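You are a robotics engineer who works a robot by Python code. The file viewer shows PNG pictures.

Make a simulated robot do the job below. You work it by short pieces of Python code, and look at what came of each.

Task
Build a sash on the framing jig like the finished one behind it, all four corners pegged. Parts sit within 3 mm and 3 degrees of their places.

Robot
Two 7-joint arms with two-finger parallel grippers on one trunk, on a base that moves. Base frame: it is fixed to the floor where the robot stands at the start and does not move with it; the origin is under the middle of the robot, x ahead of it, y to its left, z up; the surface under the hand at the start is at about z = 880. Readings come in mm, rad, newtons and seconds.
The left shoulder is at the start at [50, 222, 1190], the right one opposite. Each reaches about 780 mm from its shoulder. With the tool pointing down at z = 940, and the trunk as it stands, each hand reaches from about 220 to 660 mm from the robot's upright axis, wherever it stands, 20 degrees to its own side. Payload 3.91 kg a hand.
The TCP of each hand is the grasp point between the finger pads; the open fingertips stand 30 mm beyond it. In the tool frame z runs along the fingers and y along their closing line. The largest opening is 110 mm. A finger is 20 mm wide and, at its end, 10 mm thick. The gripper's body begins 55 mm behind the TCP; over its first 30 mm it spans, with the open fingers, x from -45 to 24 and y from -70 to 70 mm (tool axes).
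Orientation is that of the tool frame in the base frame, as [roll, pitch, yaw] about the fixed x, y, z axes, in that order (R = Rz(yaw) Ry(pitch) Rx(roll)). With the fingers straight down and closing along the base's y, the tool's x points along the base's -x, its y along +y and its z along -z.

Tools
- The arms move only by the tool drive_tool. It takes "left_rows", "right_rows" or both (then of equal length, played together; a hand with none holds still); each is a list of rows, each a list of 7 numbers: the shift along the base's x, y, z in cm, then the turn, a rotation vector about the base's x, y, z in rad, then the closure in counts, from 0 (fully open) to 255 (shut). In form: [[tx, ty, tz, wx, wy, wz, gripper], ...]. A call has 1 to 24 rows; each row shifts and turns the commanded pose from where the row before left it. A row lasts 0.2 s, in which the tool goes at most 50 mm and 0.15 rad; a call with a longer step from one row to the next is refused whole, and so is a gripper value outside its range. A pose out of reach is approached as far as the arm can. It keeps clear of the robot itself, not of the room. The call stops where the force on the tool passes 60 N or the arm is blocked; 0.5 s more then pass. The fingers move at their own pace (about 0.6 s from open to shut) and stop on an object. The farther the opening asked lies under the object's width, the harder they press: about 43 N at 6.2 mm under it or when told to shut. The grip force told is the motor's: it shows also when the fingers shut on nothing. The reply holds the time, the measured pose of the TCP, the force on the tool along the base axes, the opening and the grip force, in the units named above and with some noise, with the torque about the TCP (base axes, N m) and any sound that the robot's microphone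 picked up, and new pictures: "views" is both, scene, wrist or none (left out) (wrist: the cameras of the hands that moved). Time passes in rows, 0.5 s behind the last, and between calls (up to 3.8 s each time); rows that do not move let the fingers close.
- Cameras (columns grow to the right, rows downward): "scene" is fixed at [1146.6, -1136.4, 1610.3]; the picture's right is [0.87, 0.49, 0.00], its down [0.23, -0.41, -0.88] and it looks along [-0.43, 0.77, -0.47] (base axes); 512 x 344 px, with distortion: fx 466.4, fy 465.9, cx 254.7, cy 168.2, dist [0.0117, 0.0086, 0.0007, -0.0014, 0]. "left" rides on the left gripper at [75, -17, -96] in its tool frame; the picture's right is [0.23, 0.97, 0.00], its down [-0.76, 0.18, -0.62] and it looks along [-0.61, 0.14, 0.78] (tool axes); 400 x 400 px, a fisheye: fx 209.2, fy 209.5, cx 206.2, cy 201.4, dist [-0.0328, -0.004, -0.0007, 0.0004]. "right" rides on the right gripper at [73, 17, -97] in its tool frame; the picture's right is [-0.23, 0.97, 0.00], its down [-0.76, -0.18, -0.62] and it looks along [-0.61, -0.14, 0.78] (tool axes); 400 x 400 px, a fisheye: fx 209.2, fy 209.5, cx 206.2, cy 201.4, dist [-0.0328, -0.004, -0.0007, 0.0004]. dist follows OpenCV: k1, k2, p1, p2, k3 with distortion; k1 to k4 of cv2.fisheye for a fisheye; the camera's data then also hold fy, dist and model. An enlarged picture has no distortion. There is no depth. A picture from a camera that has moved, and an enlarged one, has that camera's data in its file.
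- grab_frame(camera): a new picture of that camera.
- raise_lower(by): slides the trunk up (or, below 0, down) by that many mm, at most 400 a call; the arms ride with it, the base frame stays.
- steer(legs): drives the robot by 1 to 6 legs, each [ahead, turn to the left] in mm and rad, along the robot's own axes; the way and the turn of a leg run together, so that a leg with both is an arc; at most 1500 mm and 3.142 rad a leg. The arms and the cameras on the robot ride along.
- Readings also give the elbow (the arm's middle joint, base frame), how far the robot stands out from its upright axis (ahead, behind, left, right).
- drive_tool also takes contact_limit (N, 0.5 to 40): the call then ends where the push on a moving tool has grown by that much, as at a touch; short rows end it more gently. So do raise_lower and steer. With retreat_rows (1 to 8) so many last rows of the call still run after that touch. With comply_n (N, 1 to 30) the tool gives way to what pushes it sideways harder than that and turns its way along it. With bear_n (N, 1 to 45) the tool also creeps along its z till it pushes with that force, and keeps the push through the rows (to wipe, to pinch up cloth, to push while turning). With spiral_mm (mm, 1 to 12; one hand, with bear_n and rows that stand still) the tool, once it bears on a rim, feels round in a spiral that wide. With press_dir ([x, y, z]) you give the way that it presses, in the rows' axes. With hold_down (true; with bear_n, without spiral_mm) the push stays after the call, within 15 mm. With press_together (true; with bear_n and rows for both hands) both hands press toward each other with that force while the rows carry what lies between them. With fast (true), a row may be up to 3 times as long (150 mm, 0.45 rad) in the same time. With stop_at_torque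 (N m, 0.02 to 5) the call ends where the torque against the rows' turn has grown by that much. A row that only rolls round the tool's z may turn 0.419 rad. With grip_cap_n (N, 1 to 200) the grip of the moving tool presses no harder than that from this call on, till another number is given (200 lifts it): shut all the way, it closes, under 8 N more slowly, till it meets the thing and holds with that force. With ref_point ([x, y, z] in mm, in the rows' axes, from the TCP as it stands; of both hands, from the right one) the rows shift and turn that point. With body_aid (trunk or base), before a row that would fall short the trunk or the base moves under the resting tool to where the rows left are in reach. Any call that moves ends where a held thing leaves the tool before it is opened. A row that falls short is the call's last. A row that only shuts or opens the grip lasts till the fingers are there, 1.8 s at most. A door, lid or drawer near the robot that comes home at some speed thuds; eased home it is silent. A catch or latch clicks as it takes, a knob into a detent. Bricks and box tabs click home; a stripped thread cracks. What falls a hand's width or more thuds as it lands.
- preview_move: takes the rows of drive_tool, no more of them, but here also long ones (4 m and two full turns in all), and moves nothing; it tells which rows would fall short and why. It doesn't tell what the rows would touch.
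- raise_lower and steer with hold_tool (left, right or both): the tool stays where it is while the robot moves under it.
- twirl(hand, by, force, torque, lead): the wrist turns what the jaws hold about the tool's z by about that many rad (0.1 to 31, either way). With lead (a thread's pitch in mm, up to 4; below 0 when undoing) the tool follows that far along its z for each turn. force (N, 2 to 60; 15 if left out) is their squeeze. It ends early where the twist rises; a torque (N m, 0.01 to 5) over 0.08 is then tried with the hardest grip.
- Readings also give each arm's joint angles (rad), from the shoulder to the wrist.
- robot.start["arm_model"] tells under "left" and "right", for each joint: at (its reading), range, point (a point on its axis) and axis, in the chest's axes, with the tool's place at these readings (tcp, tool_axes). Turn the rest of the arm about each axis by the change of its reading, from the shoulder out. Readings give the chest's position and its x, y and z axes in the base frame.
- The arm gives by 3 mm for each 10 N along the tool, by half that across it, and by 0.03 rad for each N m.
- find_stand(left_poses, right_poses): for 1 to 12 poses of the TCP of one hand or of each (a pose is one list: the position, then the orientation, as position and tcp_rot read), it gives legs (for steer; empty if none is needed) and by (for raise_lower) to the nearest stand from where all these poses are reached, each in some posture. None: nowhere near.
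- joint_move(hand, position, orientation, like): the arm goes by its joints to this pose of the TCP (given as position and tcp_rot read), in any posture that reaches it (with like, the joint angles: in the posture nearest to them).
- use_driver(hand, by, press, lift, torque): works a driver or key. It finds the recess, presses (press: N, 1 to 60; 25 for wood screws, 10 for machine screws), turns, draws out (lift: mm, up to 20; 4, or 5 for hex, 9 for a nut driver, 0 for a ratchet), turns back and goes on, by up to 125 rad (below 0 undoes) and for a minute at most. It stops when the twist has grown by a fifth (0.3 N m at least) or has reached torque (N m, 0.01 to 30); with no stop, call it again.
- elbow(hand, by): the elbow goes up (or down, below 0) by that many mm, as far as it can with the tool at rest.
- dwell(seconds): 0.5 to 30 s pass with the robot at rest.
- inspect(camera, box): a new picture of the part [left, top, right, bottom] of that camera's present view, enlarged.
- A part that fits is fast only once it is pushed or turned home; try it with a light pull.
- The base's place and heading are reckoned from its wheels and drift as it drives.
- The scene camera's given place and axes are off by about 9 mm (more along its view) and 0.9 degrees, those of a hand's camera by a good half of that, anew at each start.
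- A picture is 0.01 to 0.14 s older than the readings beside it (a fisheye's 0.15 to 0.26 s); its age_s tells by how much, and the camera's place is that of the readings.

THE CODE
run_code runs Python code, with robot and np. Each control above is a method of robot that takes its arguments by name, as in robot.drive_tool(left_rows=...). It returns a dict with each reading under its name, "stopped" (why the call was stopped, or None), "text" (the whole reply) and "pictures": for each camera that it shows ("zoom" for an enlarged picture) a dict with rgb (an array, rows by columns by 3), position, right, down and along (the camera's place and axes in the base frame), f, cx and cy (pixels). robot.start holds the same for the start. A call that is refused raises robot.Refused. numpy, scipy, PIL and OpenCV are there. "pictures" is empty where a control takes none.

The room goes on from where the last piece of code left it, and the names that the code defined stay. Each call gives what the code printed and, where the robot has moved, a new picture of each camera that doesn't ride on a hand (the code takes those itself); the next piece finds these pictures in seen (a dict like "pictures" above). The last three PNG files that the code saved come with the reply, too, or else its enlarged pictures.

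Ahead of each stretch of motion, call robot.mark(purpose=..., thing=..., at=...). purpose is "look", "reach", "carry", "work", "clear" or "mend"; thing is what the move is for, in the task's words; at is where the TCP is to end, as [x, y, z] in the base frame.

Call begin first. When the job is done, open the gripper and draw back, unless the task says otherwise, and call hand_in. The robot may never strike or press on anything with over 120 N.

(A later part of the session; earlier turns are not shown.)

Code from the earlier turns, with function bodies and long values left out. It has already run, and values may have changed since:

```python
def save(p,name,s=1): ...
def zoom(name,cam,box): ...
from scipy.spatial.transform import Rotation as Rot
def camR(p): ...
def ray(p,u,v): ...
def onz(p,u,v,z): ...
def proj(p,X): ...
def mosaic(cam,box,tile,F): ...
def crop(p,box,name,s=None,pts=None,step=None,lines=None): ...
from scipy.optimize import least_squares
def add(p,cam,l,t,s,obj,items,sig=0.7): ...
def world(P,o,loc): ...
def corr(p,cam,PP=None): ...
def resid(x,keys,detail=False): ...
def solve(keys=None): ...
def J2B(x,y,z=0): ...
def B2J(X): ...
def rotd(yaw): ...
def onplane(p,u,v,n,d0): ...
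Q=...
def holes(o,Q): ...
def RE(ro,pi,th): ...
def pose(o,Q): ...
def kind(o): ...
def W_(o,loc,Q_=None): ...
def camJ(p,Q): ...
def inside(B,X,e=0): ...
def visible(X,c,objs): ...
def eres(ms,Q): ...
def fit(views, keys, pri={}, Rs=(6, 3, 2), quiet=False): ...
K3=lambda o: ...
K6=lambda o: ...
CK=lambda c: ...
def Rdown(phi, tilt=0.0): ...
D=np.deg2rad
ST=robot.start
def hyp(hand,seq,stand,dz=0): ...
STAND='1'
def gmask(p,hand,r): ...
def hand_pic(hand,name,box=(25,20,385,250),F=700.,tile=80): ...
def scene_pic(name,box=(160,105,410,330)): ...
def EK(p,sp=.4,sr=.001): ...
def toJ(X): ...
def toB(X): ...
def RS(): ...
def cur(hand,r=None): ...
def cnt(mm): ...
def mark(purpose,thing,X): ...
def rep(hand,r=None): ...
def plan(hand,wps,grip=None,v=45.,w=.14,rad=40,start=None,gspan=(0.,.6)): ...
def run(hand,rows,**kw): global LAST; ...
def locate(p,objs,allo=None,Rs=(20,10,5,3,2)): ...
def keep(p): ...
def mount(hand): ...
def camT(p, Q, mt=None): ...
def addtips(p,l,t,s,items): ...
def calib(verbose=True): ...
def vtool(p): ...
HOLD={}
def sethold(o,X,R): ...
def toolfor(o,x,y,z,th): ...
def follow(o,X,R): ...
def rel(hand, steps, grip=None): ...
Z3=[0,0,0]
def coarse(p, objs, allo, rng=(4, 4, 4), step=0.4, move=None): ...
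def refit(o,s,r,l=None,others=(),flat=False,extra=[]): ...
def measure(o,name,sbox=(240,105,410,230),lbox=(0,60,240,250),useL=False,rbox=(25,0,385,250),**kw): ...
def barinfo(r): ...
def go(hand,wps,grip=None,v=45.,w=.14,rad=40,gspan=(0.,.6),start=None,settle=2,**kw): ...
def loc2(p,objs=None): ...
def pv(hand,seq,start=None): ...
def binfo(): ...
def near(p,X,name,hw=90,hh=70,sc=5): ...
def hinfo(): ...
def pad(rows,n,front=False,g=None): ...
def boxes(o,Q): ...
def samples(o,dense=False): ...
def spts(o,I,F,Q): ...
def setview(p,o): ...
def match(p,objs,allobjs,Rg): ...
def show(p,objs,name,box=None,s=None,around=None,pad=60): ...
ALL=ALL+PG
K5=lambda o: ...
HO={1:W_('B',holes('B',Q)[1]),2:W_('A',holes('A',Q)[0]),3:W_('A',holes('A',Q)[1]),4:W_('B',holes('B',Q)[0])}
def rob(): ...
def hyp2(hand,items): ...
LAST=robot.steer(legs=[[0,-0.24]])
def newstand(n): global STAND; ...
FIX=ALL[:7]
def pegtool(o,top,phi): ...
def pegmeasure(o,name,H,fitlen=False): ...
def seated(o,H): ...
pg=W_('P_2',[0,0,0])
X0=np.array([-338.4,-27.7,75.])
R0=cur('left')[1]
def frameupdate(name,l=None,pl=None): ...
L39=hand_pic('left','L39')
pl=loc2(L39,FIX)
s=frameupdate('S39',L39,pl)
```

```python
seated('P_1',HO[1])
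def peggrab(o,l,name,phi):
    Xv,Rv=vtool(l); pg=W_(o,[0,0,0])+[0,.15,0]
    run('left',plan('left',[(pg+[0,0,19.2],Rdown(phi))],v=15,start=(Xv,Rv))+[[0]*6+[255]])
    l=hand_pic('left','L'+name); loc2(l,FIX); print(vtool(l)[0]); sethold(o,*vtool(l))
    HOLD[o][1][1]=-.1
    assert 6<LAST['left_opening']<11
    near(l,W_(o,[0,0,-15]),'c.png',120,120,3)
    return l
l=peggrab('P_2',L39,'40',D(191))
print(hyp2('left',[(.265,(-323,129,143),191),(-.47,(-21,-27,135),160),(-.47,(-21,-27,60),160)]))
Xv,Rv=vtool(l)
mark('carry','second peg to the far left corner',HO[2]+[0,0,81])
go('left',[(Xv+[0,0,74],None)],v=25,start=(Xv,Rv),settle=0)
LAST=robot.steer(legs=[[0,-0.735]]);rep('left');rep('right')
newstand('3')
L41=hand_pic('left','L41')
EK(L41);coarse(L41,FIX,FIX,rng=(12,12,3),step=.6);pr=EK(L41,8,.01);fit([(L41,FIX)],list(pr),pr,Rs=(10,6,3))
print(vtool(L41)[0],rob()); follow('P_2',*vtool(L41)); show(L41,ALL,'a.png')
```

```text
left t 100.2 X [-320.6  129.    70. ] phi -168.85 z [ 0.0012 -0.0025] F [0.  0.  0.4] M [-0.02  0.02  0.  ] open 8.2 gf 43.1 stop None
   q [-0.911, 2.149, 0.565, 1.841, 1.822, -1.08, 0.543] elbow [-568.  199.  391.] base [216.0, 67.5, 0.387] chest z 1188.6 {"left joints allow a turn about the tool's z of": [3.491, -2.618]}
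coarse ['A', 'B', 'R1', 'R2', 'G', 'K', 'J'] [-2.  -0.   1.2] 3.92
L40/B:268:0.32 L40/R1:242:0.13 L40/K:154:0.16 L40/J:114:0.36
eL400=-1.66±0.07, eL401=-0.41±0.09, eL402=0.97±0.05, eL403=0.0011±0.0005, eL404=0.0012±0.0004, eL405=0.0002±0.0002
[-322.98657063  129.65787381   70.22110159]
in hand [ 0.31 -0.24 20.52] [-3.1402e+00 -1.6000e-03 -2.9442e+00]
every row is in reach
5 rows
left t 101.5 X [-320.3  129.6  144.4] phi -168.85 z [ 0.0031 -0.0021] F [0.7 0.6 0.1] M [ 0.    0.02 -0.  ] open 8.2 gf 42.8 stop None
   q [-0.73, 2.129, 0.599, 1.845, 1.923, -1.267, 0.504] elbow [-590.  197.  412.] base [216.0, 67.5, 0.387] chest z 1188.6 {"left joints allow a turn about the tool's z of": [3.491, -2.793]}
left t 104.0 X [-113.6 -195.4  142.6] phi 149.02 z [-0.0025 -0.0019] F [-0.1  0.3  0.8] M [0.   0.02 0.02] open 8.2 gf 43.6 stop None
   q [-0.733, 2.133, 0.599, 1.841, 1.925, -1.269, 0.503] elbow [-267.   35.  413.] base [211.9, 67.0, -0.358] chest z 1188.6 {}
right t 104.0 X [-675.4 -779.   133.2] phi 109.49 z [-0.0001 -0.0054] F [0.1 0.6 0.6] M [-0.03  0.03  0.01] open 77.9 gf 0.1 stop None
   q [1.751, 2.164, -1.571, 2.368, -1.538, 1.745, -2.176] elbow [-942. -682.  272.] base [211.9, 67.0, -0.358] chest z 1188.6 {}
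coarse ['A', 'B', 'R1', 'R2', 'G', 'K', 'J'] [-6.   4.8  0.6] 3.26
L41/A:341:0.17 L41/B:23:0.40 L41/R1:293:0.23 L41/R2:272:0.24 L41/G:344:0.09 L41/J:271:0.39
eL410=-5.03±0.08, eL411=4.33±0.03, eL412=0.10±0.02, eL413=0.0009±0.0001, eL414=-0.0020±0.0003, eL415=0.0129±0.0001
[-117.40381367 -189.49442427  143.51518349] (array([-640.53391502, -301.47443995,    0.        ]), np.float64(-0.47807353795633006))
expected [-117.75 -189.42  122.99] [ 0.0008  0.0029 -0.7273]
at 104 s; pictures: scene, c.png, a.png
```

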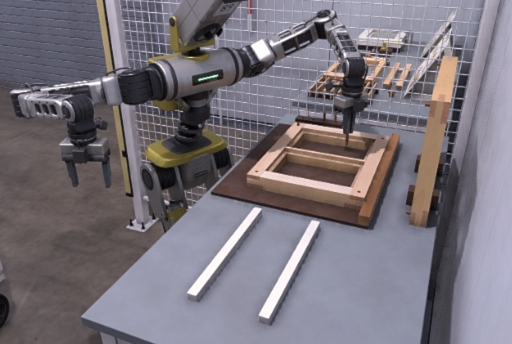

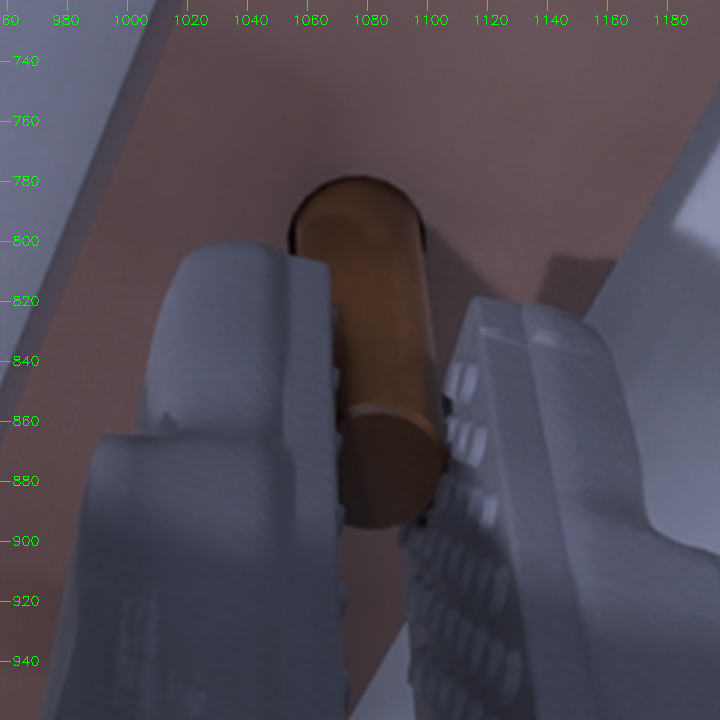

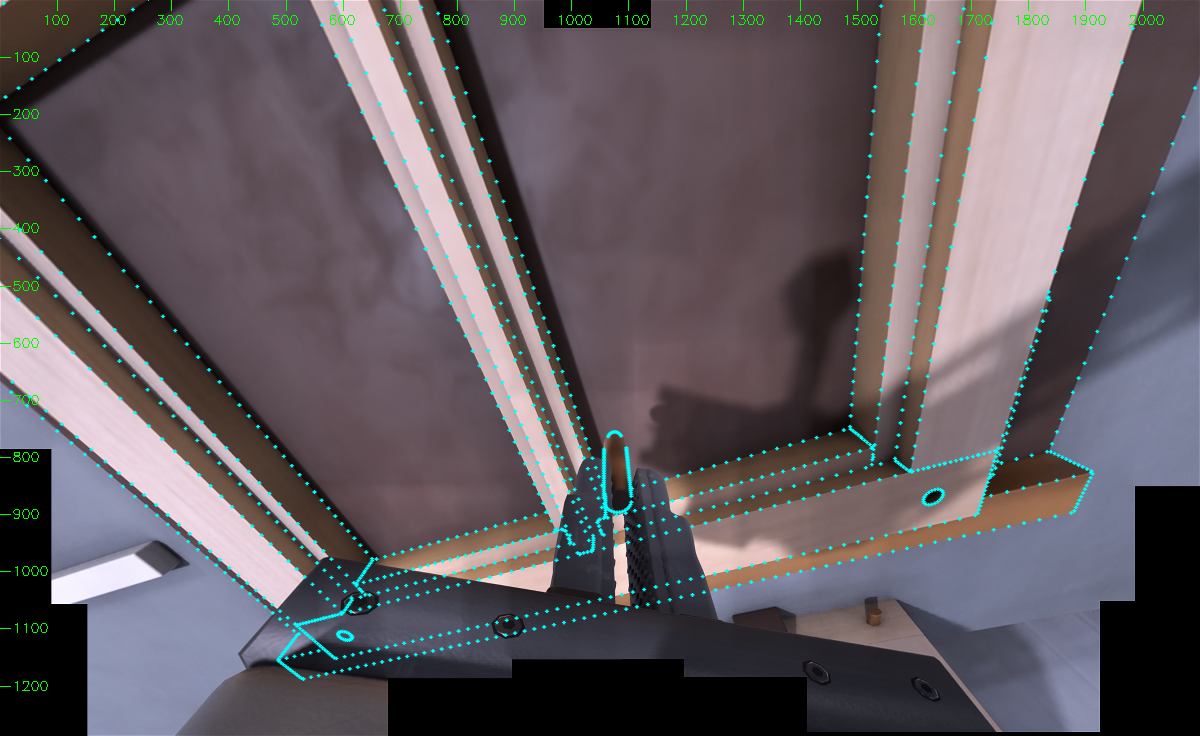

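```python
def restand(p):
    keep(p);Rj,tj=p.pop('Tj');ks=K3('s'+STAND)
    def f(x):
        q=dict(Q);q.update(zip(ks,x));c=camJ({**p,'name':None},q);return np.r_[tj-c['position'],Rot.from_matrix(Rj@camR(c).T).as_rotvec()*500]
    res=least_squares(f,[Q[k] for k in ks],x_scale='jac');Q.update(zip(ks,res.x))
    for k in range(6):Q[f"e{p['name']}{k}"]=res.fun[k]/(1 if k<3 else 500)
restand(L41);print(rob())
Xv,Rv=vtool(L41);X1,R1_=pegtool('P_2',HO[2]+[0,0,56+5],D(160))
go('left',[(X1+[-4,-6,14],Rdown(D(160))),(X1,R1_)],v=34,rad=14,start=(Xv,Rv))
l=pegmeasure('P_2','42',HO[2])
```

```text
(array([-643.93244406, -303.01518961,    0.        ]), np.float64(-0.4652225548426007))
8 rows
left t 106.0 X [-23.2 -26.4 125.2] phi 160.07 z [ 0.0019 -0.0059] F [ 0.4 -0.   0.4] M [-0.01 -0.01 -0.01] open 8.2 gf 43.1 stop None
   q [-0.782, 1.97, 0.503, 1.332, 1.93, -1.335, 0.075] elbow [-286.   72.  374.] base [211.9, 66.9, -0.358] chest z 1188.6 {'left_mean force': [0.63, 0.33, -0.24], 'right_mean force': [-0.11, -0.17, -0.79], "left joints allow a turn about the tool's z of": [2.967, -3.316]}
coarse ['A', 'B', 'R1', 'R2', 'G', 'K', 'J'] [ 2.5  2.  -1.5] 4.48
L42/A:488:0.10 L42/R1:130:0.33 L42/G:192:0.37 L42/J:300:0.38
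eL420=2.85±0.11, eL421=1.53±0.07, eL422=-1.64±0.05, eL423=0.0018±0.0003, eL424=0.0026±0.0005, eL425=0.0015±0.0001
vtool [-19.72 -26.33 125.49]
expected [-20.05 -26.39 104.97] [-1.400e-03 -2.000e-04 -5.453e-01]
L42/P_2:60:0.27 S42/P_2:63:0.40
P_2x=-20.09±0.14, P_2y=-26.22±0.10, P_2z=105.34±0.17, P_2ro=-0.0077±0.0033, P_2pi=-0.0009±0.0041
tip-hole [0.84 0.56 5.34] top-hole [ 1.02  0.95 61.34]
at 106 s; pictures: scene, a.png, b.png
```

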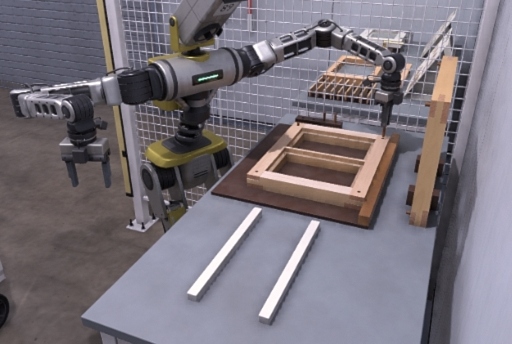

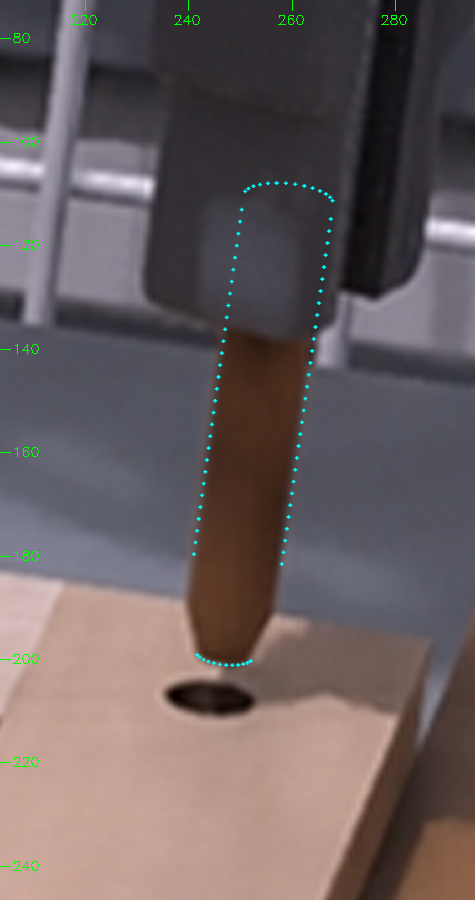

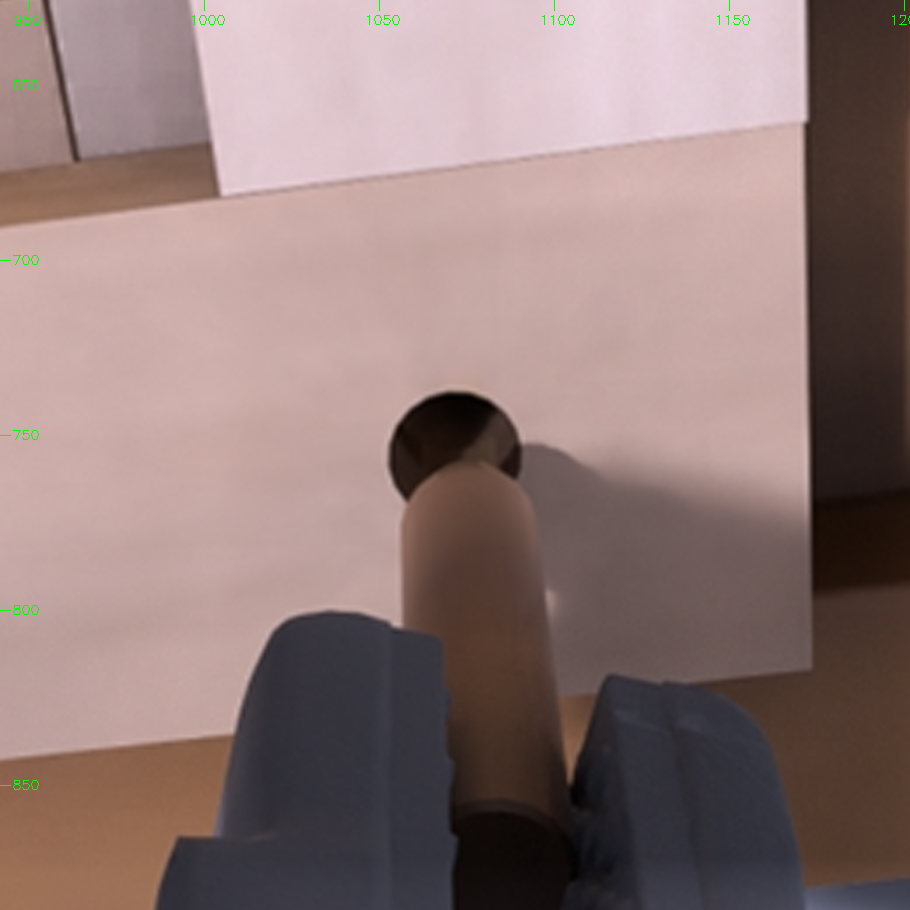

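```python
def pegin(o,H,thing,bias=(0,0)):
    d=W_(o,[0,0,-40])-H; top=Q[o+'z']-56.
    mark('work',thing,H+[0,0,32])
    run('left',rel('left',[([-d[0]+bias[0],-d[1]+bias[1],-2],Z3,1),([0,0,-(top-2)],Z3,10),([0,0,-11],Z3,3),(Z3,Z3,2)]),contact_limit=30)
pegin('P_2',HO[2],'second peg into the far left corner')
l=pegmeasure('P_2','43',HO[2])
```

```text
left t 109.4 X [-21.9 -29.   75.9] phi 159.9 z [ 0.0083 -0.0027] F [-3.2  3.  20.5] M [ 0.13  0.06 -0.02] open 8.2 gf 42.7 stop None
   q [-0.925, 1.984, 0.499, 1.321, 1.946, -1.192, 0.07] elbow [-276.   65.  365.] base [211.9, 67.0, -0.358] chest z 1189.1 {'left_mean force': [-3.42, 2.33, 19.89], 'right_mean force': [0.34, -0.39, -0.07], "left joints allow a turn about the tool's z of": [2.967, -3.316], 'heard': 'snap'}
coarse ['A', 'B', 'R1', 'R2', 'G', 'K', 'J'] [1.5 3.  0.5] 4.19
L43/A:335:0.15 L43/R1:116:0.34 L43/G:113:0.43 L43/J:221:0.67
eL430=1.80±0.10, eL431=2.86±0.04, eL432=0.43±0.05, eL433=0.0006±0.0003, eL434=0.0016±0.0006, eL435=0.0001±0.0001
vtool [-20.01 -28.11  75.68]
expected [-20.21 -28.08  55.16] [ 0.0053 -0.003  -0.5474]
L43/P_2:13:0.46 S43/P_2:7:0.62
P_2x=-19.81±0.21, P_2y=-27.94±0.12, P_2z=55.09±0.32, P_2ro=0.0073±0.0116, P_2pi=-0.0044±0.0118
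tip-hole [  1.72  -0.55 -44.91] top-hole [ 1.3  -0.77 11.09]
at 109 s; pictures: scene, a.png, b.png
```

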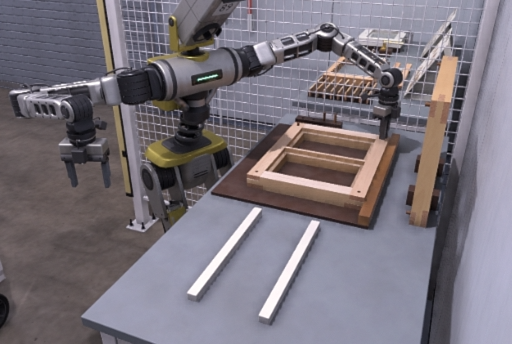

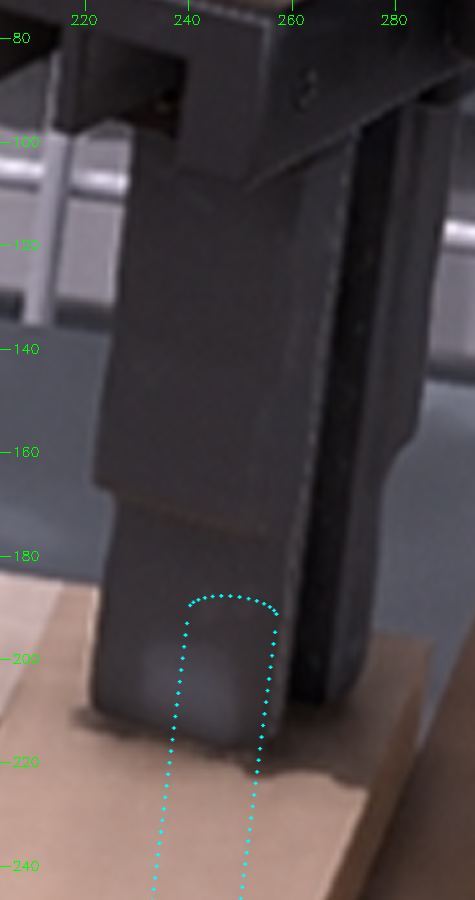

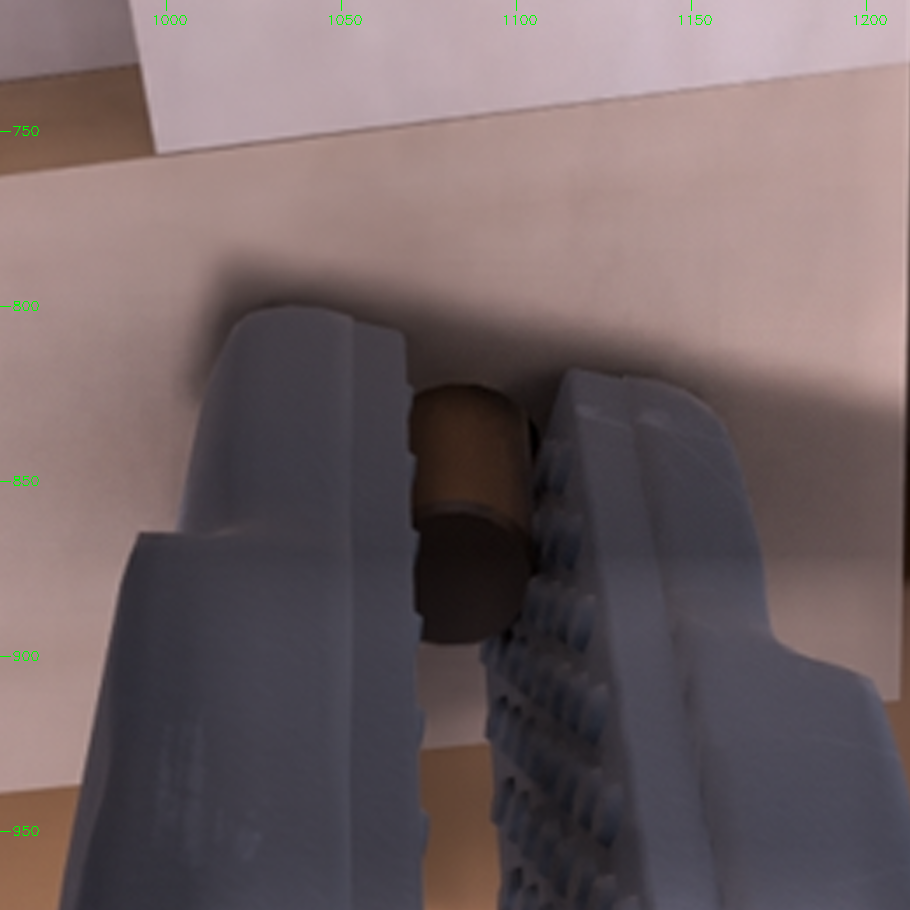

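```python
mark('work','second peg, light pull to check it',HO[2]+[0,0,32])
run('left',rel('left',[([-.6,.3,11.7],Z3,3),(Z3,Z3,2)]))
for ph in (150,170,190):
  for tgt in ([(-21,-433)],[(-200,-200),(-339,-433)]):
    for px in (-278,-233):
      seq=[([-21,-27,110],None),([px,129,108],Rdown(D(ph))),([px,129,68],None),([px,129,142],None)]+[([x,y,140],Rdown(D(150))) for x,y in tgt]+[([*tgt[-1],62],None)]
      print(ph,px,tgt[-1],pv('left',seq)[:170])
```

```text
left t 110.7 X [-22.5 -28.6  75.1] phi 160.07 z [ 0.005  -0.0091] F [ 1.4 -1.4 -3.3] M [-0.13 -0.13  0.02] open 8.2 gf 43.3 stop None
   q [-0.904, 1.97, 0.494, 1.333, 1.939, -1.199, 0.073] elbow [-278.   68.  360.] base [211.9, 66.9, -0.358] chest z 1189.6 {'left_mean force': [1.77, -1.36, -2.13], 'right_mean force': [-0.17, -0.02, -0.17], "left joints allow a turn about the tool's z of": [2.967, -3.316]}
150 -278 (-21, -433) left hand would fall short: row 5, 6 (row 5: joint 1, 2 at its end (1 is at the shoulder); short by 105.0 mm and 0.0 rad; another posture of the arm reaches the last pose
150 -233 (-21, -433) left hand would fall short: row 5, 6 (row 5: joint 1, 2 at its end (1 is at the shoulder); short by 106.0 mm and 0.0 rad; another posture of the arm reaches the last pose
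150 -278 (-339, -433) left hand would fall short: row 6, 7 (row 6: joint 1, 2 at its end (1 is at the shoulder); short by 74.0 mm and 0.0 rad; another posture of the arm reaches the last pose;
150 -233 (-339, -433) left hand would fall short: row 6, 7 (row 6: joint 1, 2 at its end (1 is at the shoulder); short by 75.0 mm and 0.0 rad; another posture of the arm reaches the last pose;
170 -278 (-21, -433) left hand would fall short: row 5, 6 (row 5: joint 1, 2 at its end (1 is at the shoulder); short by 105.0 mm and 0.052 rad; another posture of the arm reaches the last po
170 -233 (-21, -433) left hand would fall short: row 5, 6 (row 5: joint 1, 2 at its end (1 is at the shoulder); short by 106.0 mm and 0.052 rad; another posture of the arm reaches the last po
170 -278 (-339, -433) left hand would fall short: row 6, 7 (row 6: joint 1, 2 at its end (1 is at the shoulder); short by 74.0 mm and 0.0 rad; another posture of the arm reaches the last pose;
170 -233 (-339, -433) left hand would fall short: row 6, 7 (row 6: joint 1, 2 at its end (1 is at the shoulder); short by 75.0 mm and 0.0 rad; another posture of the arm reaches the last pose;
190 -278 (-21, -433) left hand would fall short: row 5, 6 (row 5: joint 1, 2 at its end (1 is at the shoulder); short by 105.0 mm and 0.122 rad; another posture of the arm reaches the last po
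190 -233 (-21, -433) left hand would fall short: row 5, 6 (row 5: joint 1, 2 at its end (1 is at the shoulder); short by 106.0 mm and 0.122 rad; another posture of the arm reaches the last po
190 -278 (-339, -433) left hand would fall short: row 6, 7 (row 6: joint 1, 2 at its end (1 is at the shoulder); short by 74.0 mm and 0.0 rad; another posture of the arm reaches the last pose;
190 -233 (-339, -433) left hand would fall short: row 6, 7 (row 6: joint 1, 2 at its end (1 is at the shoulder); short by 75.0 mm and 0.0 rad; another posture of the arm reaches the last pose;
at 111 s; pictures: scene
```

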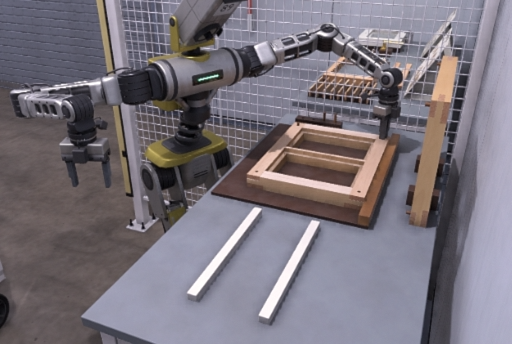

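```python
AM=ST['arm_model']['left']
def fk(q):
    R=np.eye(3);t=np.zeros(3);pts=[]
    for i in range(7):
        p=np.array(AM['point'][i]);a=np.array(AM['axis'][i]);pts.append(R@p+t)
        Ri=Rot.from_rotvec(a/np.linalg.norm(a)*(q[i]-AM['at'][i])).as_matrix(); t=t+R@(p-Ri@p);R=R@Ri
    C=np.array(LAST['chest axes']).T;c=np.array(LAST['chest position'])
    return toJ(c+C@(R@AM['tcp']+t)),RS().T@C@R@np.array(AM['tool_axes']).T,toJ(c+C@pts[3])
q0=np.array(LAST['left_joint angles']);print(fk(q0),cur('left')[0])
lo,hi=np.array(AM['range']).T
def ik(X,R,seed,j1):
    f=lambda q:np.r_[(fk(q)[0]-X),Rot.from_matrix(fk(q)[1]@R.T).as_rotvec()*300,(q[0]-j1)*100]
    r=least_squares(f,np.clip(seed,lo+.01,hi-.01),bounds=(lo,hi));return r.x,np.abs(r.fun).max()
qa,e=ik(np.array([-21,-27,125]),Rdown(D(160)),q0,-.8);print(qa.round(2),e)
rng=np.random.default_rng(0)
for j1 in (1.3,1.57,1.8):
    sols=[]
    for k in range(14):
        q,e=ik(np.array([-278,129,125]),Rdown(D(170)),np.r_[j1,2.3,rng.uniform(-2.5,2.5),2,rng.uniform(-2.8,2.8),rng.uniform(-2,2),rng.uniform(-3,3)],j1)
        if e<.5 and not any(np.abs(q-s).max()<.05 for s in sols): sols.append(q)
    for q in sols:
        print(j1,q.round(2),'elbow',fk(q)[2].round())
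        print('    ',[tuple(int(v) for v in fk(qa+(q-qa)*u)[0]) for u in np.linspace(0,1,7)])
```

```text
(array([-22.64850816, -27.68505997,  76.58437328]), array([[-0.94044725,  0.33988105,  0.00755814],
       [ 0.33982104,  0.94046336, -0.00822624],
       [-0.00990763, -0.00522322, -0.99993758]]), array([-279.84947634,   67.99060629,  361.84686806])) [-22.51746723 -28.63207827  75.07278404]
[-0.8   1.97  0.52  1.32  1.92 -1.34  0.07] 1.0302869668521453e-13
1.3 [ 1.3   0.34  1.44  2.06 -1.44 -1.89 -2.07] elbow [-208. -137.  228.]
     [(-21, -26, 124), (12, 50, 236), (-3, 149, 341), (-82, 254, 384), (-186, 313, 324), (-254, 269, 203), (-278, 129, 124)]
1.3 [1.3  0.34 1.44 2.06 1.7  1.89 1.07] elbow [-208. -137.  228.]
     [(-21, -26, 124), (62, -65, 305), (11, 11, 542), (-169, 187, 635), (-337, 326, 497), (-365, 305, 256), (-278, 129, 125)]
1.3 [ 1.3   2.34 -1.44  2.06  1.71 -1.43  0.  ] elbow [-562.  160.  353.]
     [(-21, -26, 124), (-36, -1, 170), (-65, 42, 207), (-111, 92, 227), (-169, 134, 220), (-230, 151, 182), (-278, 128, 125)]
1.57 [ 1.57  2.32 -1.51  2.06  1.6  -1.62  0.02] elbow [-564.  165.  300.]
     [(-21, -26, 124), (-37, 5, 182), (-71, 56, 228), (-124, 111, 250), (-186, 152, 236), (-242, 162, 189), (-278, 129, 124)]
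1.57 [1.57 0.32 1.51 2.06 1.55 1.62 1.05] elbow [-200. -149.  300.]
     [(-21, -26, 124), (58, -60, 324), (-9, 22, 568), (-207, 201, 653), (-376, 339, 496), (-385, 311, 246), (-277, 128, 124)]
1.8 [ 1.8   0.31  1.58  2.06 -1.73 -1.4  -2.07] elbow [-207. -147.  361.]
     [(-21, -26, 124), (31, 49, 284), (-7, 171, 435), (-134, 308, 471), (-255, 372, 353), (-289, 296, 190), (-278, 129, 125)]
1.8 [1.8  0.31 1.58 2.06 1.41 1.4  1.07] elbow [-207. -147.  361.]
     [(-21, -26, 124), (55, -56, 340), (-28, 32, 591), (-243, 215, 665), (-411, 350, 490), (-401, 315, 234), (-278, 129, 124)]
1.8 [ 1.8   2.32 -1.58  2.06  1.5  -1.78  0.02] elbow [-559.  163.  256.]
     [(-21, -26, 124), (-38, 11, 193), (-77, 68, 246), (-137, 127, 268), (-203, 168, 248), (-255, 172, 192), (-278, 129, 124)]
at 111 s; pictures: none, as the robot has not moved
```

```python
seated('P_2',HO[2])
mark('clear','second peg',HO[2]+[0,0,80])
run('left',rel('left',[([.3,0,-1.3],Z3,1),(Z3,Z3,1,cnt(32)),([0,0,14],Z3,1),([0,0,22],Z3,1),([-3,2,14],Z3,1)]))
pg=W_('P_3',[0,0,0]); mark('reach','third peg',pg+[0,0,19])
Xt=pg+[0,0,72];Rt=Rdown(D(170))
q,e=ik(Xt,Rt,np.array([1.57,2.32,-1.51,2.06,1.6,-1.62,0.02]),1.57);print(q,e)
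LAST=robot.joint_move(hand='left',position=[float(v) for v in toB(Xt)],orientation=[float(v) for v in Rot.from_matrix(RS()@Rt).as_euler('xyz')],like=[float(v) for v in q]);rep('left')
for tgt in ([(-21,-433)],[(-200,-200),(-339,-433)]):
    seq=[([-278,129,68],None),([-278,129,142],None)]+[([x,y,140],Rdown(D(140))) for x,y in tgt]+[([*tgt[-1],62],None)]
    print(tgt[-1],pv('left',seq)[:170])
L44=hand_pic('left','L44');pl=loc2(L44,FIX);s=frameupdate('S44',L44,pl);print(vtool(L44)[0],pg)
show(L44,ALL,'a.png');save(s,'b.png')
```

```text
left t 112.3 X [-25.9 -25.3 125.5] phi 160.01 z [ 0.0036 -0.001 ] F [ 0.1  0.1 -0.3] M [-0.01  0.01 -0.04] open 32.3 gf 0.1 stop None
   q [-0.757, 1.957, 0.487, 1.353, 1.915, -1.339, 0.084] elbow [-291.   75.  374.] base [211.9, 66.9, -0.358] chest z 1189.6 {"left joints allow a turn about the tool's z of": [2.967, -2.967]}
[ 1.57        2.32389014 -1.52496929  2.05628289  1.59200472 -1.61025797
  0.01996999] 1.7053025658242404e-13
left t 117.2 X [-278.   128.   122.2] phi 169.98 z [ 0.0016 -0.0011] F [ 0.2 -0.8 -0.2] M [ 0.01  0.03 -0.  ] open 32.3 gf 0.0 stop None
   q [1.504, 2.327, -1.506, 2.056, 1.62, -1.564, 0.017] elbow [-561.  165.  315.] base [211.9, 66.9, -0.358] chest z 1190.0 {}
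(-21, -433) every row is in reach
(-339, -433) every row is in reach
coarse ['A', 'B', 'R1', 'R2', 'G', 'K', 'J'] [ 1.6  0.4 -0.4] 4.04
L44/B:265:0.30 L44/R1:218:0.16 L44/G:38:0.07 L44/K:178:0.19 L44/J:95:0.42
eL440=2.13±0.14, eL441=-0.08±0.07, eL442=0.33±0.05, eL443=0.0028±0.0003, eL444=0.0009±0.0006, eL445=-0.0014±0.0002
S44/A:311:0.10 S44/B:317:0.16 S44/R1:244:0.13 S44/R2:221:0.18 S44/G:217:0.15 L44/B:261:0.27 L44/R1:213:0.09 L44/G:39:0.09 L44/K:175:0.08 L44/J:89:0.37
Ax=-0.33±0.04, Ay=-229.84±0.11, Ath=-1.5700±0.0003, Bx=-360.35±0.04, By=-229.48±0.05, Bth=1.5708±0.0002, R1x=-180.43±0.05, R1y=0.28±0.07, R1th=-0.0009±0.0005, R2x=-180.07±0.09, R2y=-460.39±0.09, R2th=3.1435±0.0009, Gx=-180.55±0.16, Gy=-229.65±0.09, Gth=-0.0022±0.0012, eL440=2.33±0.18, eL441=-0.04±0.09, eL442=0.34±0.09, eL443=0.0027±0.0004, eL444=0.0019±0.0008, eL445=-0.0018±0.0003
A R1 [-21.5  -26.82  44.  ] [ 0.08 -0.05]
A R2 [ -21.17 -432.9    44.  ] [ 0.08 -0.19]
B R1 [-339.35  -26.44   44.  ] [-0.13 -0.14]
B R2 [-339.34 -432.51   44.  ] [ 0.19 -1.19]
[-276.04004547  130.27201195  122.10370472] [-278.18720617  129.23516452   49.7       ]
at 117 s; pictures: scene, a.png, b.png
```

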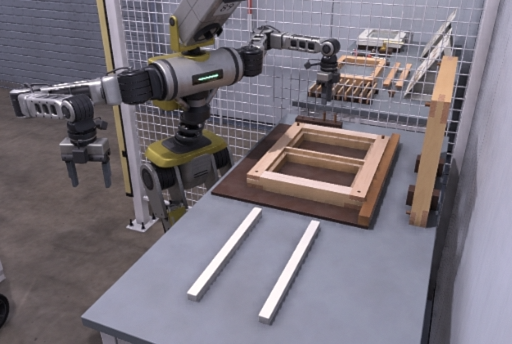

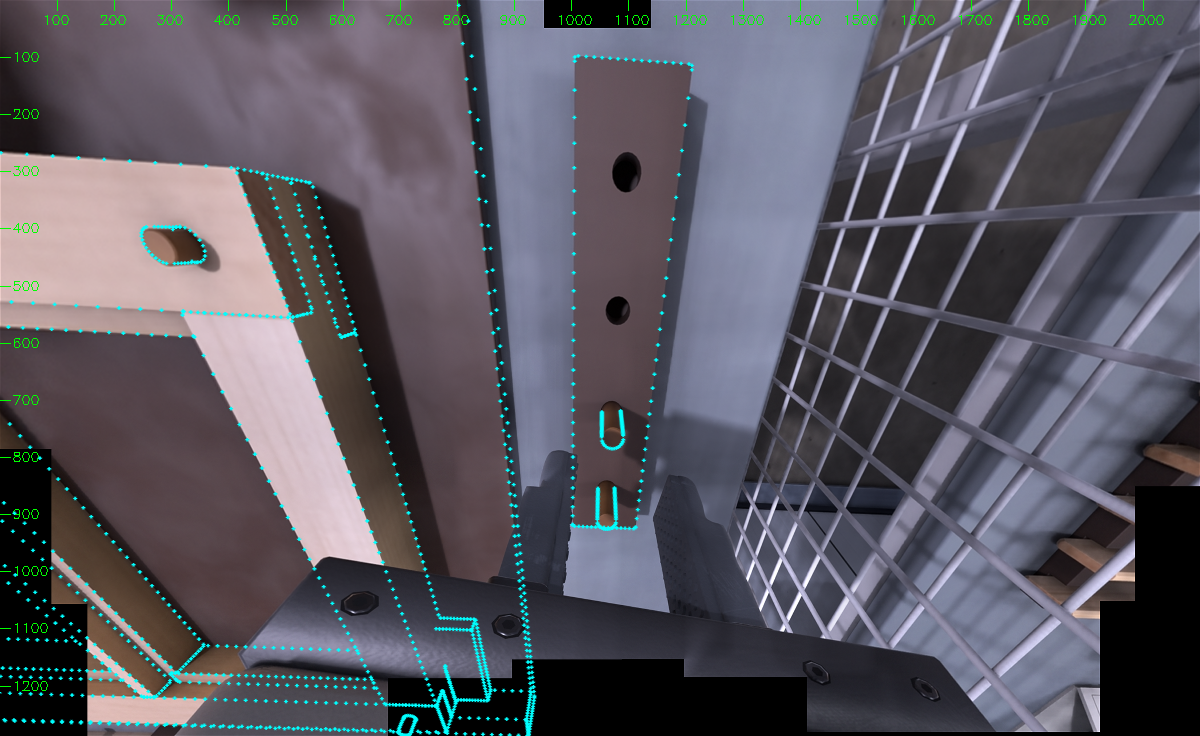

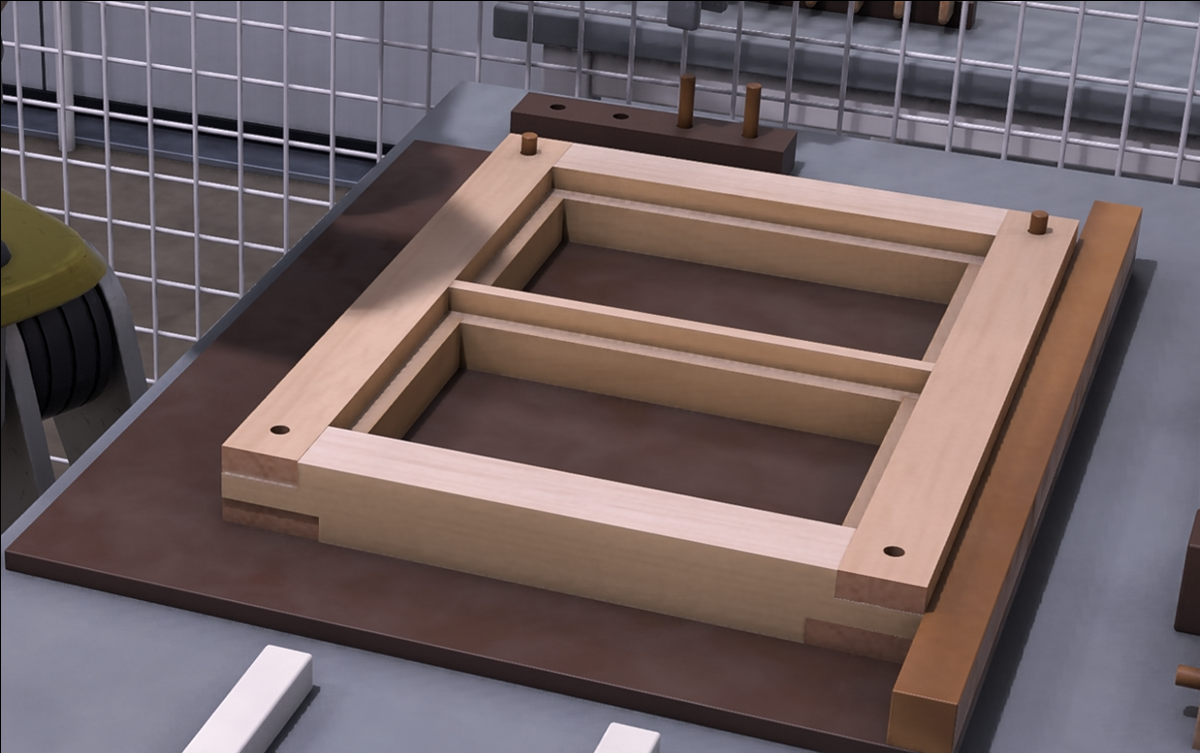

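```python
seated('P_1',HO[1]);seated('P_2',HO[2])
l=peggrab('P_3',L44,'45',D(170))
Xv,Rv=vtool(l);X1,R1_=pegtool('P_3',HO[4]+[0,0,56+5],D(110))
mark('carry','third peg to the near right corner',X1)
go('left',[(Xv+[0,0,45],None),(Xv+[8,-20,80],None),([-195,-150,150],Rdown(D(145))),([-260,-350,148],Rdown(D(118))),(X1+[4,5,16],R1_),(X1,R1_)],v=42,rad=22,start=(Xv,Rv))
l=pegmeasure('P_3','46',HO[4])
```

```text
left t 119.3 X [-279.6  128.    67.5] phi 169.98 z [0.0019 0.001 ] F [ 0.1  0.6 -0.2] M [ 0.02  0.01 -0.02] open 8.4 gf 43.2 stop None
   q [1.499, 2.314, -1.693, 2.053, 1.532, -1.393, 0.026] elbow [-561.  166.  313.] base [211.9, 66.9, -0.358] chest z 1190.0 {"left joints allow a turn about the tool's z of": [2.967, -2.967]}
coarse ['A', 'B', 'R1', 'R2', 'G', 'K', 'J'] [-0.   1.6 -0.8] 3.73
L45/B:201:0.33 L45/R1:169:0.13 L45/K:84:0.16 L45/J:93:0.57
eL450=0.06±0.13, eL451=1.33±0.12, eL452=-0.40±0.07, eL453=0.0016±0.0007, eL454=-0.0003±0.0006, eL455=-0.0004±0.0004
[-277.576719    129.45388021   68.35162487]
in hand [ 0.52 -0.34 18.65] [3.1401e+00 2.0000e-03 2.9665e+00]
18 rows
left t 123.4 X [-343.3 -433.8  123.4] phi 110.22 z [ 0.0022 -0.0024] F [ 0.2  0.1 -0.1] M [-0.01 -0.02  0.  ] open 8.4 gf 43.0 stop None
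   q [1.48, 0.333, -1.426, 2.019, 1.539, -1.71, 0.922] elbow [-207. -185.  271.] base [211.9, 66.9, -0.358] chest z 1189.6 {'left_mean force': [0.49, -0.6, -0.56], 'right_mean force': [-0.04, -0.34, 0.18], "left joints allow a turn about the tool's z of": [3.84, -2.094]}
coarse ['A', 'B', 'R1', 'R2', 'G', 'K', 'J'] [0.5 3.5 1.5] 4.51
L46/A:205:0.25 L46/B:284:0.20 L46/R2:497:0.16 L46/G:90:0.12 L46/J:77:0.77
eL460=0.58±0.04, eL461=3.25±0.10, eL462=1.23±0.05, eL463=-0.0001±0.0004, eL464=-0.0009±0.0002, eL465=0.0008±0.0002
vtool [-340.1  -432.2   124.77]
expected [-340.3  -431.8   106.11] [ 5.0000e-04 -6.4000e-03 -1.0433e+00]
L46/P_3:55:0.32 S46/P_3:86:0.64
P_3x=-340.03±0.11, P_3y=-431.74±0.13, P_3z=106.04±0.15, P_3ro=-0.0024±0.0027, P_3pi=-0.0102±0.0036
tip-hole [-0.52  0.21  6.05] top-hole [-0.7   0.77 62.04]
at 123 s; pictures: scene, c.png, a.png, b.png
```

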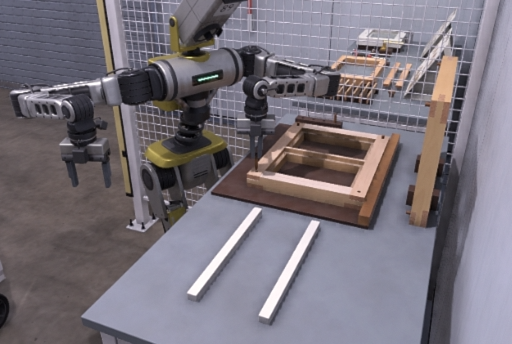

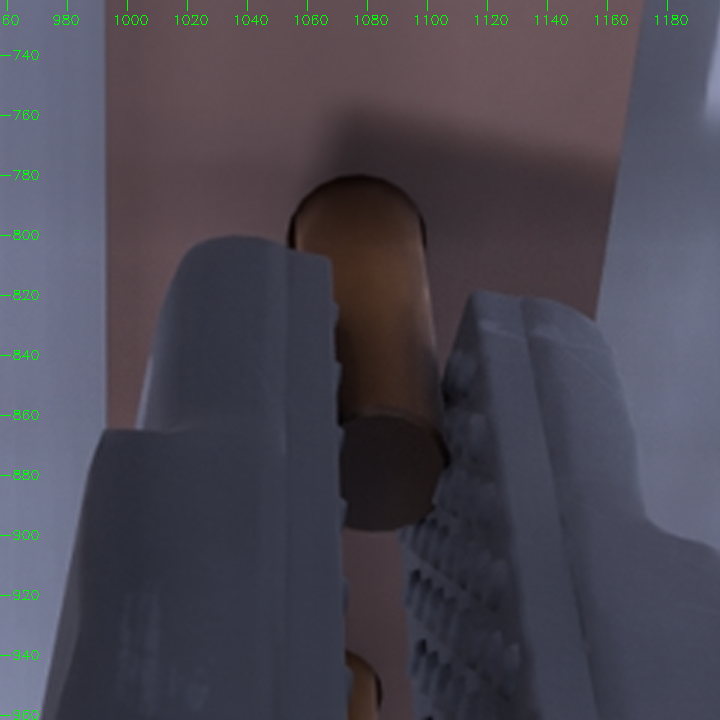

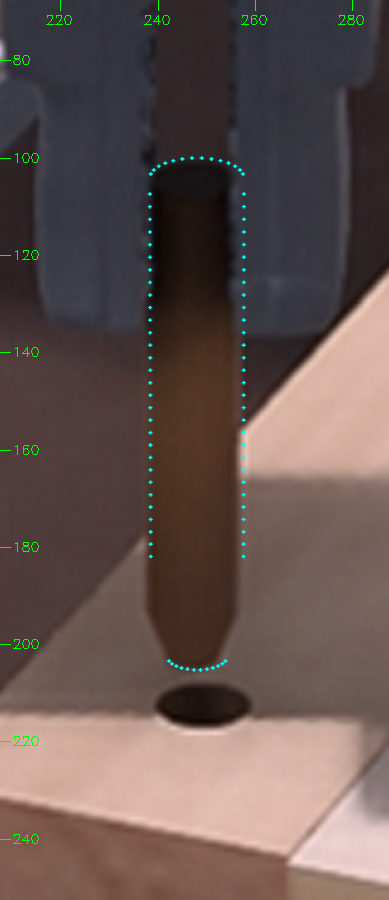

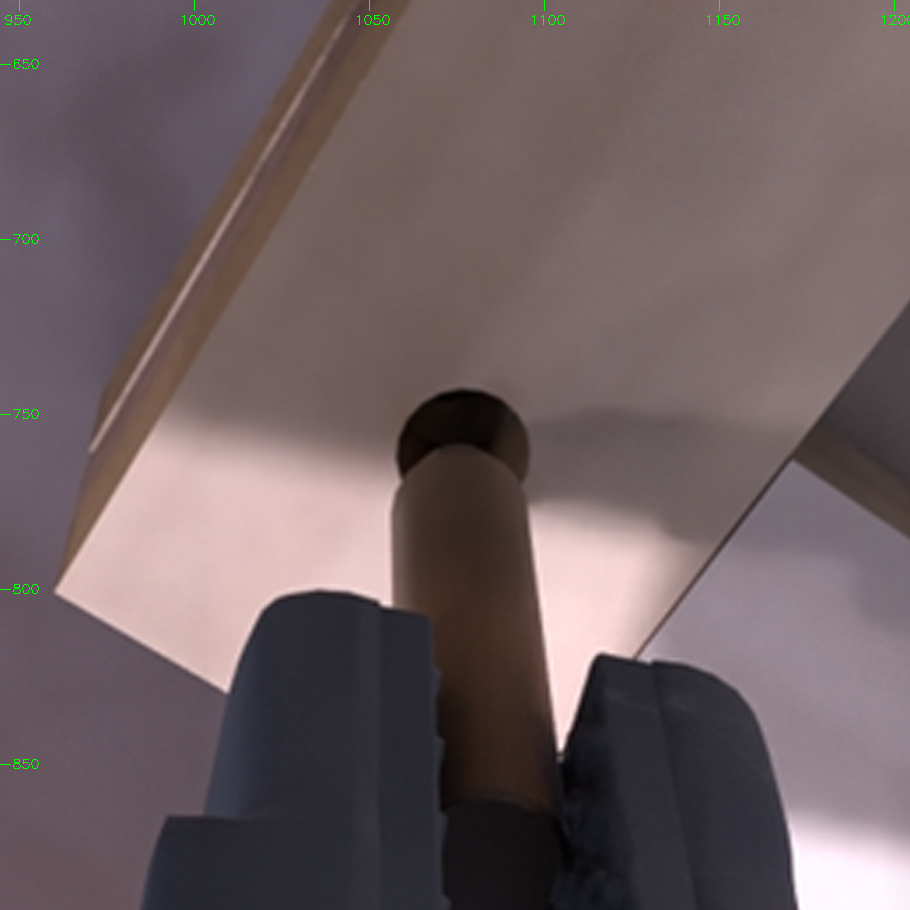

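```python
pegin('P_3',HO[4],'third peg into the near right corner',bias=(.2,-.2))
l=pegmeasure('P_3','47',HO[4]); s=frameupdate('S47b'); save(s,'c.png')
```

```text
left t 127.0 X [-340.2 -436.2   74.6] phi 110.11 z [-0.0015 -0.0017] F [-0.6  1.6  2.3] M [ 0.1   0.05 -0.01] open 8.4 gf 43.3 stop stopped in row 16 (left hand): the force on the tool changed by as much as was asked; the commanded pose now lies on the row's line, as far along as the tool got
   q [1.403, 0.344, -1.52, 2.007, 1.426, -1.63, 0.897] elbow [-208. -176.  250.] base [211.9, 66.9, -0.358] chest z 1189.4 {'left_mean force': [0.64, 3.86, 28.77], 'right_mean force': [-0.49, 0.29, 0.24], "left joints allow a turn about the tool's z of": [3.84, -2.094], 'heard': 'snap', 'stopped in row 16 (left hand)': "the force on the tool changed by as much as was asked; the commanded pose now lies on the row's line, as far along as the tool got"}
coarse ['A', 'B', 'R1', 'R2', 'G', 'K', 'J'] [1. 2. 0.] 4.1
L47/A:86:0.24 L47/B:240:0.60 L47/R2:424:0.24 L47/J:74:0.45
eL470=0.86±0.03, eL471=1.29±0.10, eL472=0.57±0.06, eL473=0.0051±0.0005, eL474=-0.0005±0.0002, eL475=0.0006±0.0002
vtool [-339.23 -434.03   75.2 ]
expected [-339.49 -433.48   56.55] [ 0.0014  0.002  -1.0419]
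L47/P_3:14:0.15 S47/P_3:30:0.78
P_3x=-339.18±0.11, P_3y=-433.25±0.13, P_3z=56.83±0.17, P_3ro=0.0039±0.0104, P_3pi=0.0032±0.0118
tip-hole [  0.25  -0.47 -43.17] top-hole [ 0.15 -0.74 12.83]
S47b/A:311:0.11 S47b/B:325:0.13 S47b/R1:238:0.14 S47b/R2:201:0.16 S47b/G:202:0.13
Ax=-0.32±0.04, Ay=-229.81±0.11, Ath=-1.5700±0.0003, Bx=-360.15±0.05, By=-229.51±0.13, Bth=1.5715±0.0004, R1x=-180.34±0.11, R1y=0.21±0.12, R1th=-0.0013±0.0015, R2x=-180.39±0.10, R2y=-459.90±0.09, R2th=3.1396±0.0009, Gx=-180.63±0.25, Gy=-229.68±0.10, Gth=-0.0022±0.0013
A R1 [-21.48 -26.79  44.  ] [ 0.14 -0.2 ]
A R2 [ -21.16 -432.87   44.  ] [-0.14 -0.35]
B R1 [-339.29  -26.46   44.  ] [-0.11 -0.13]
B R2 [-339.   -432.53   44.  ] [-0.36 -0.04]
at 127 s; pictures: scene, a.png, b.png, c.png
```

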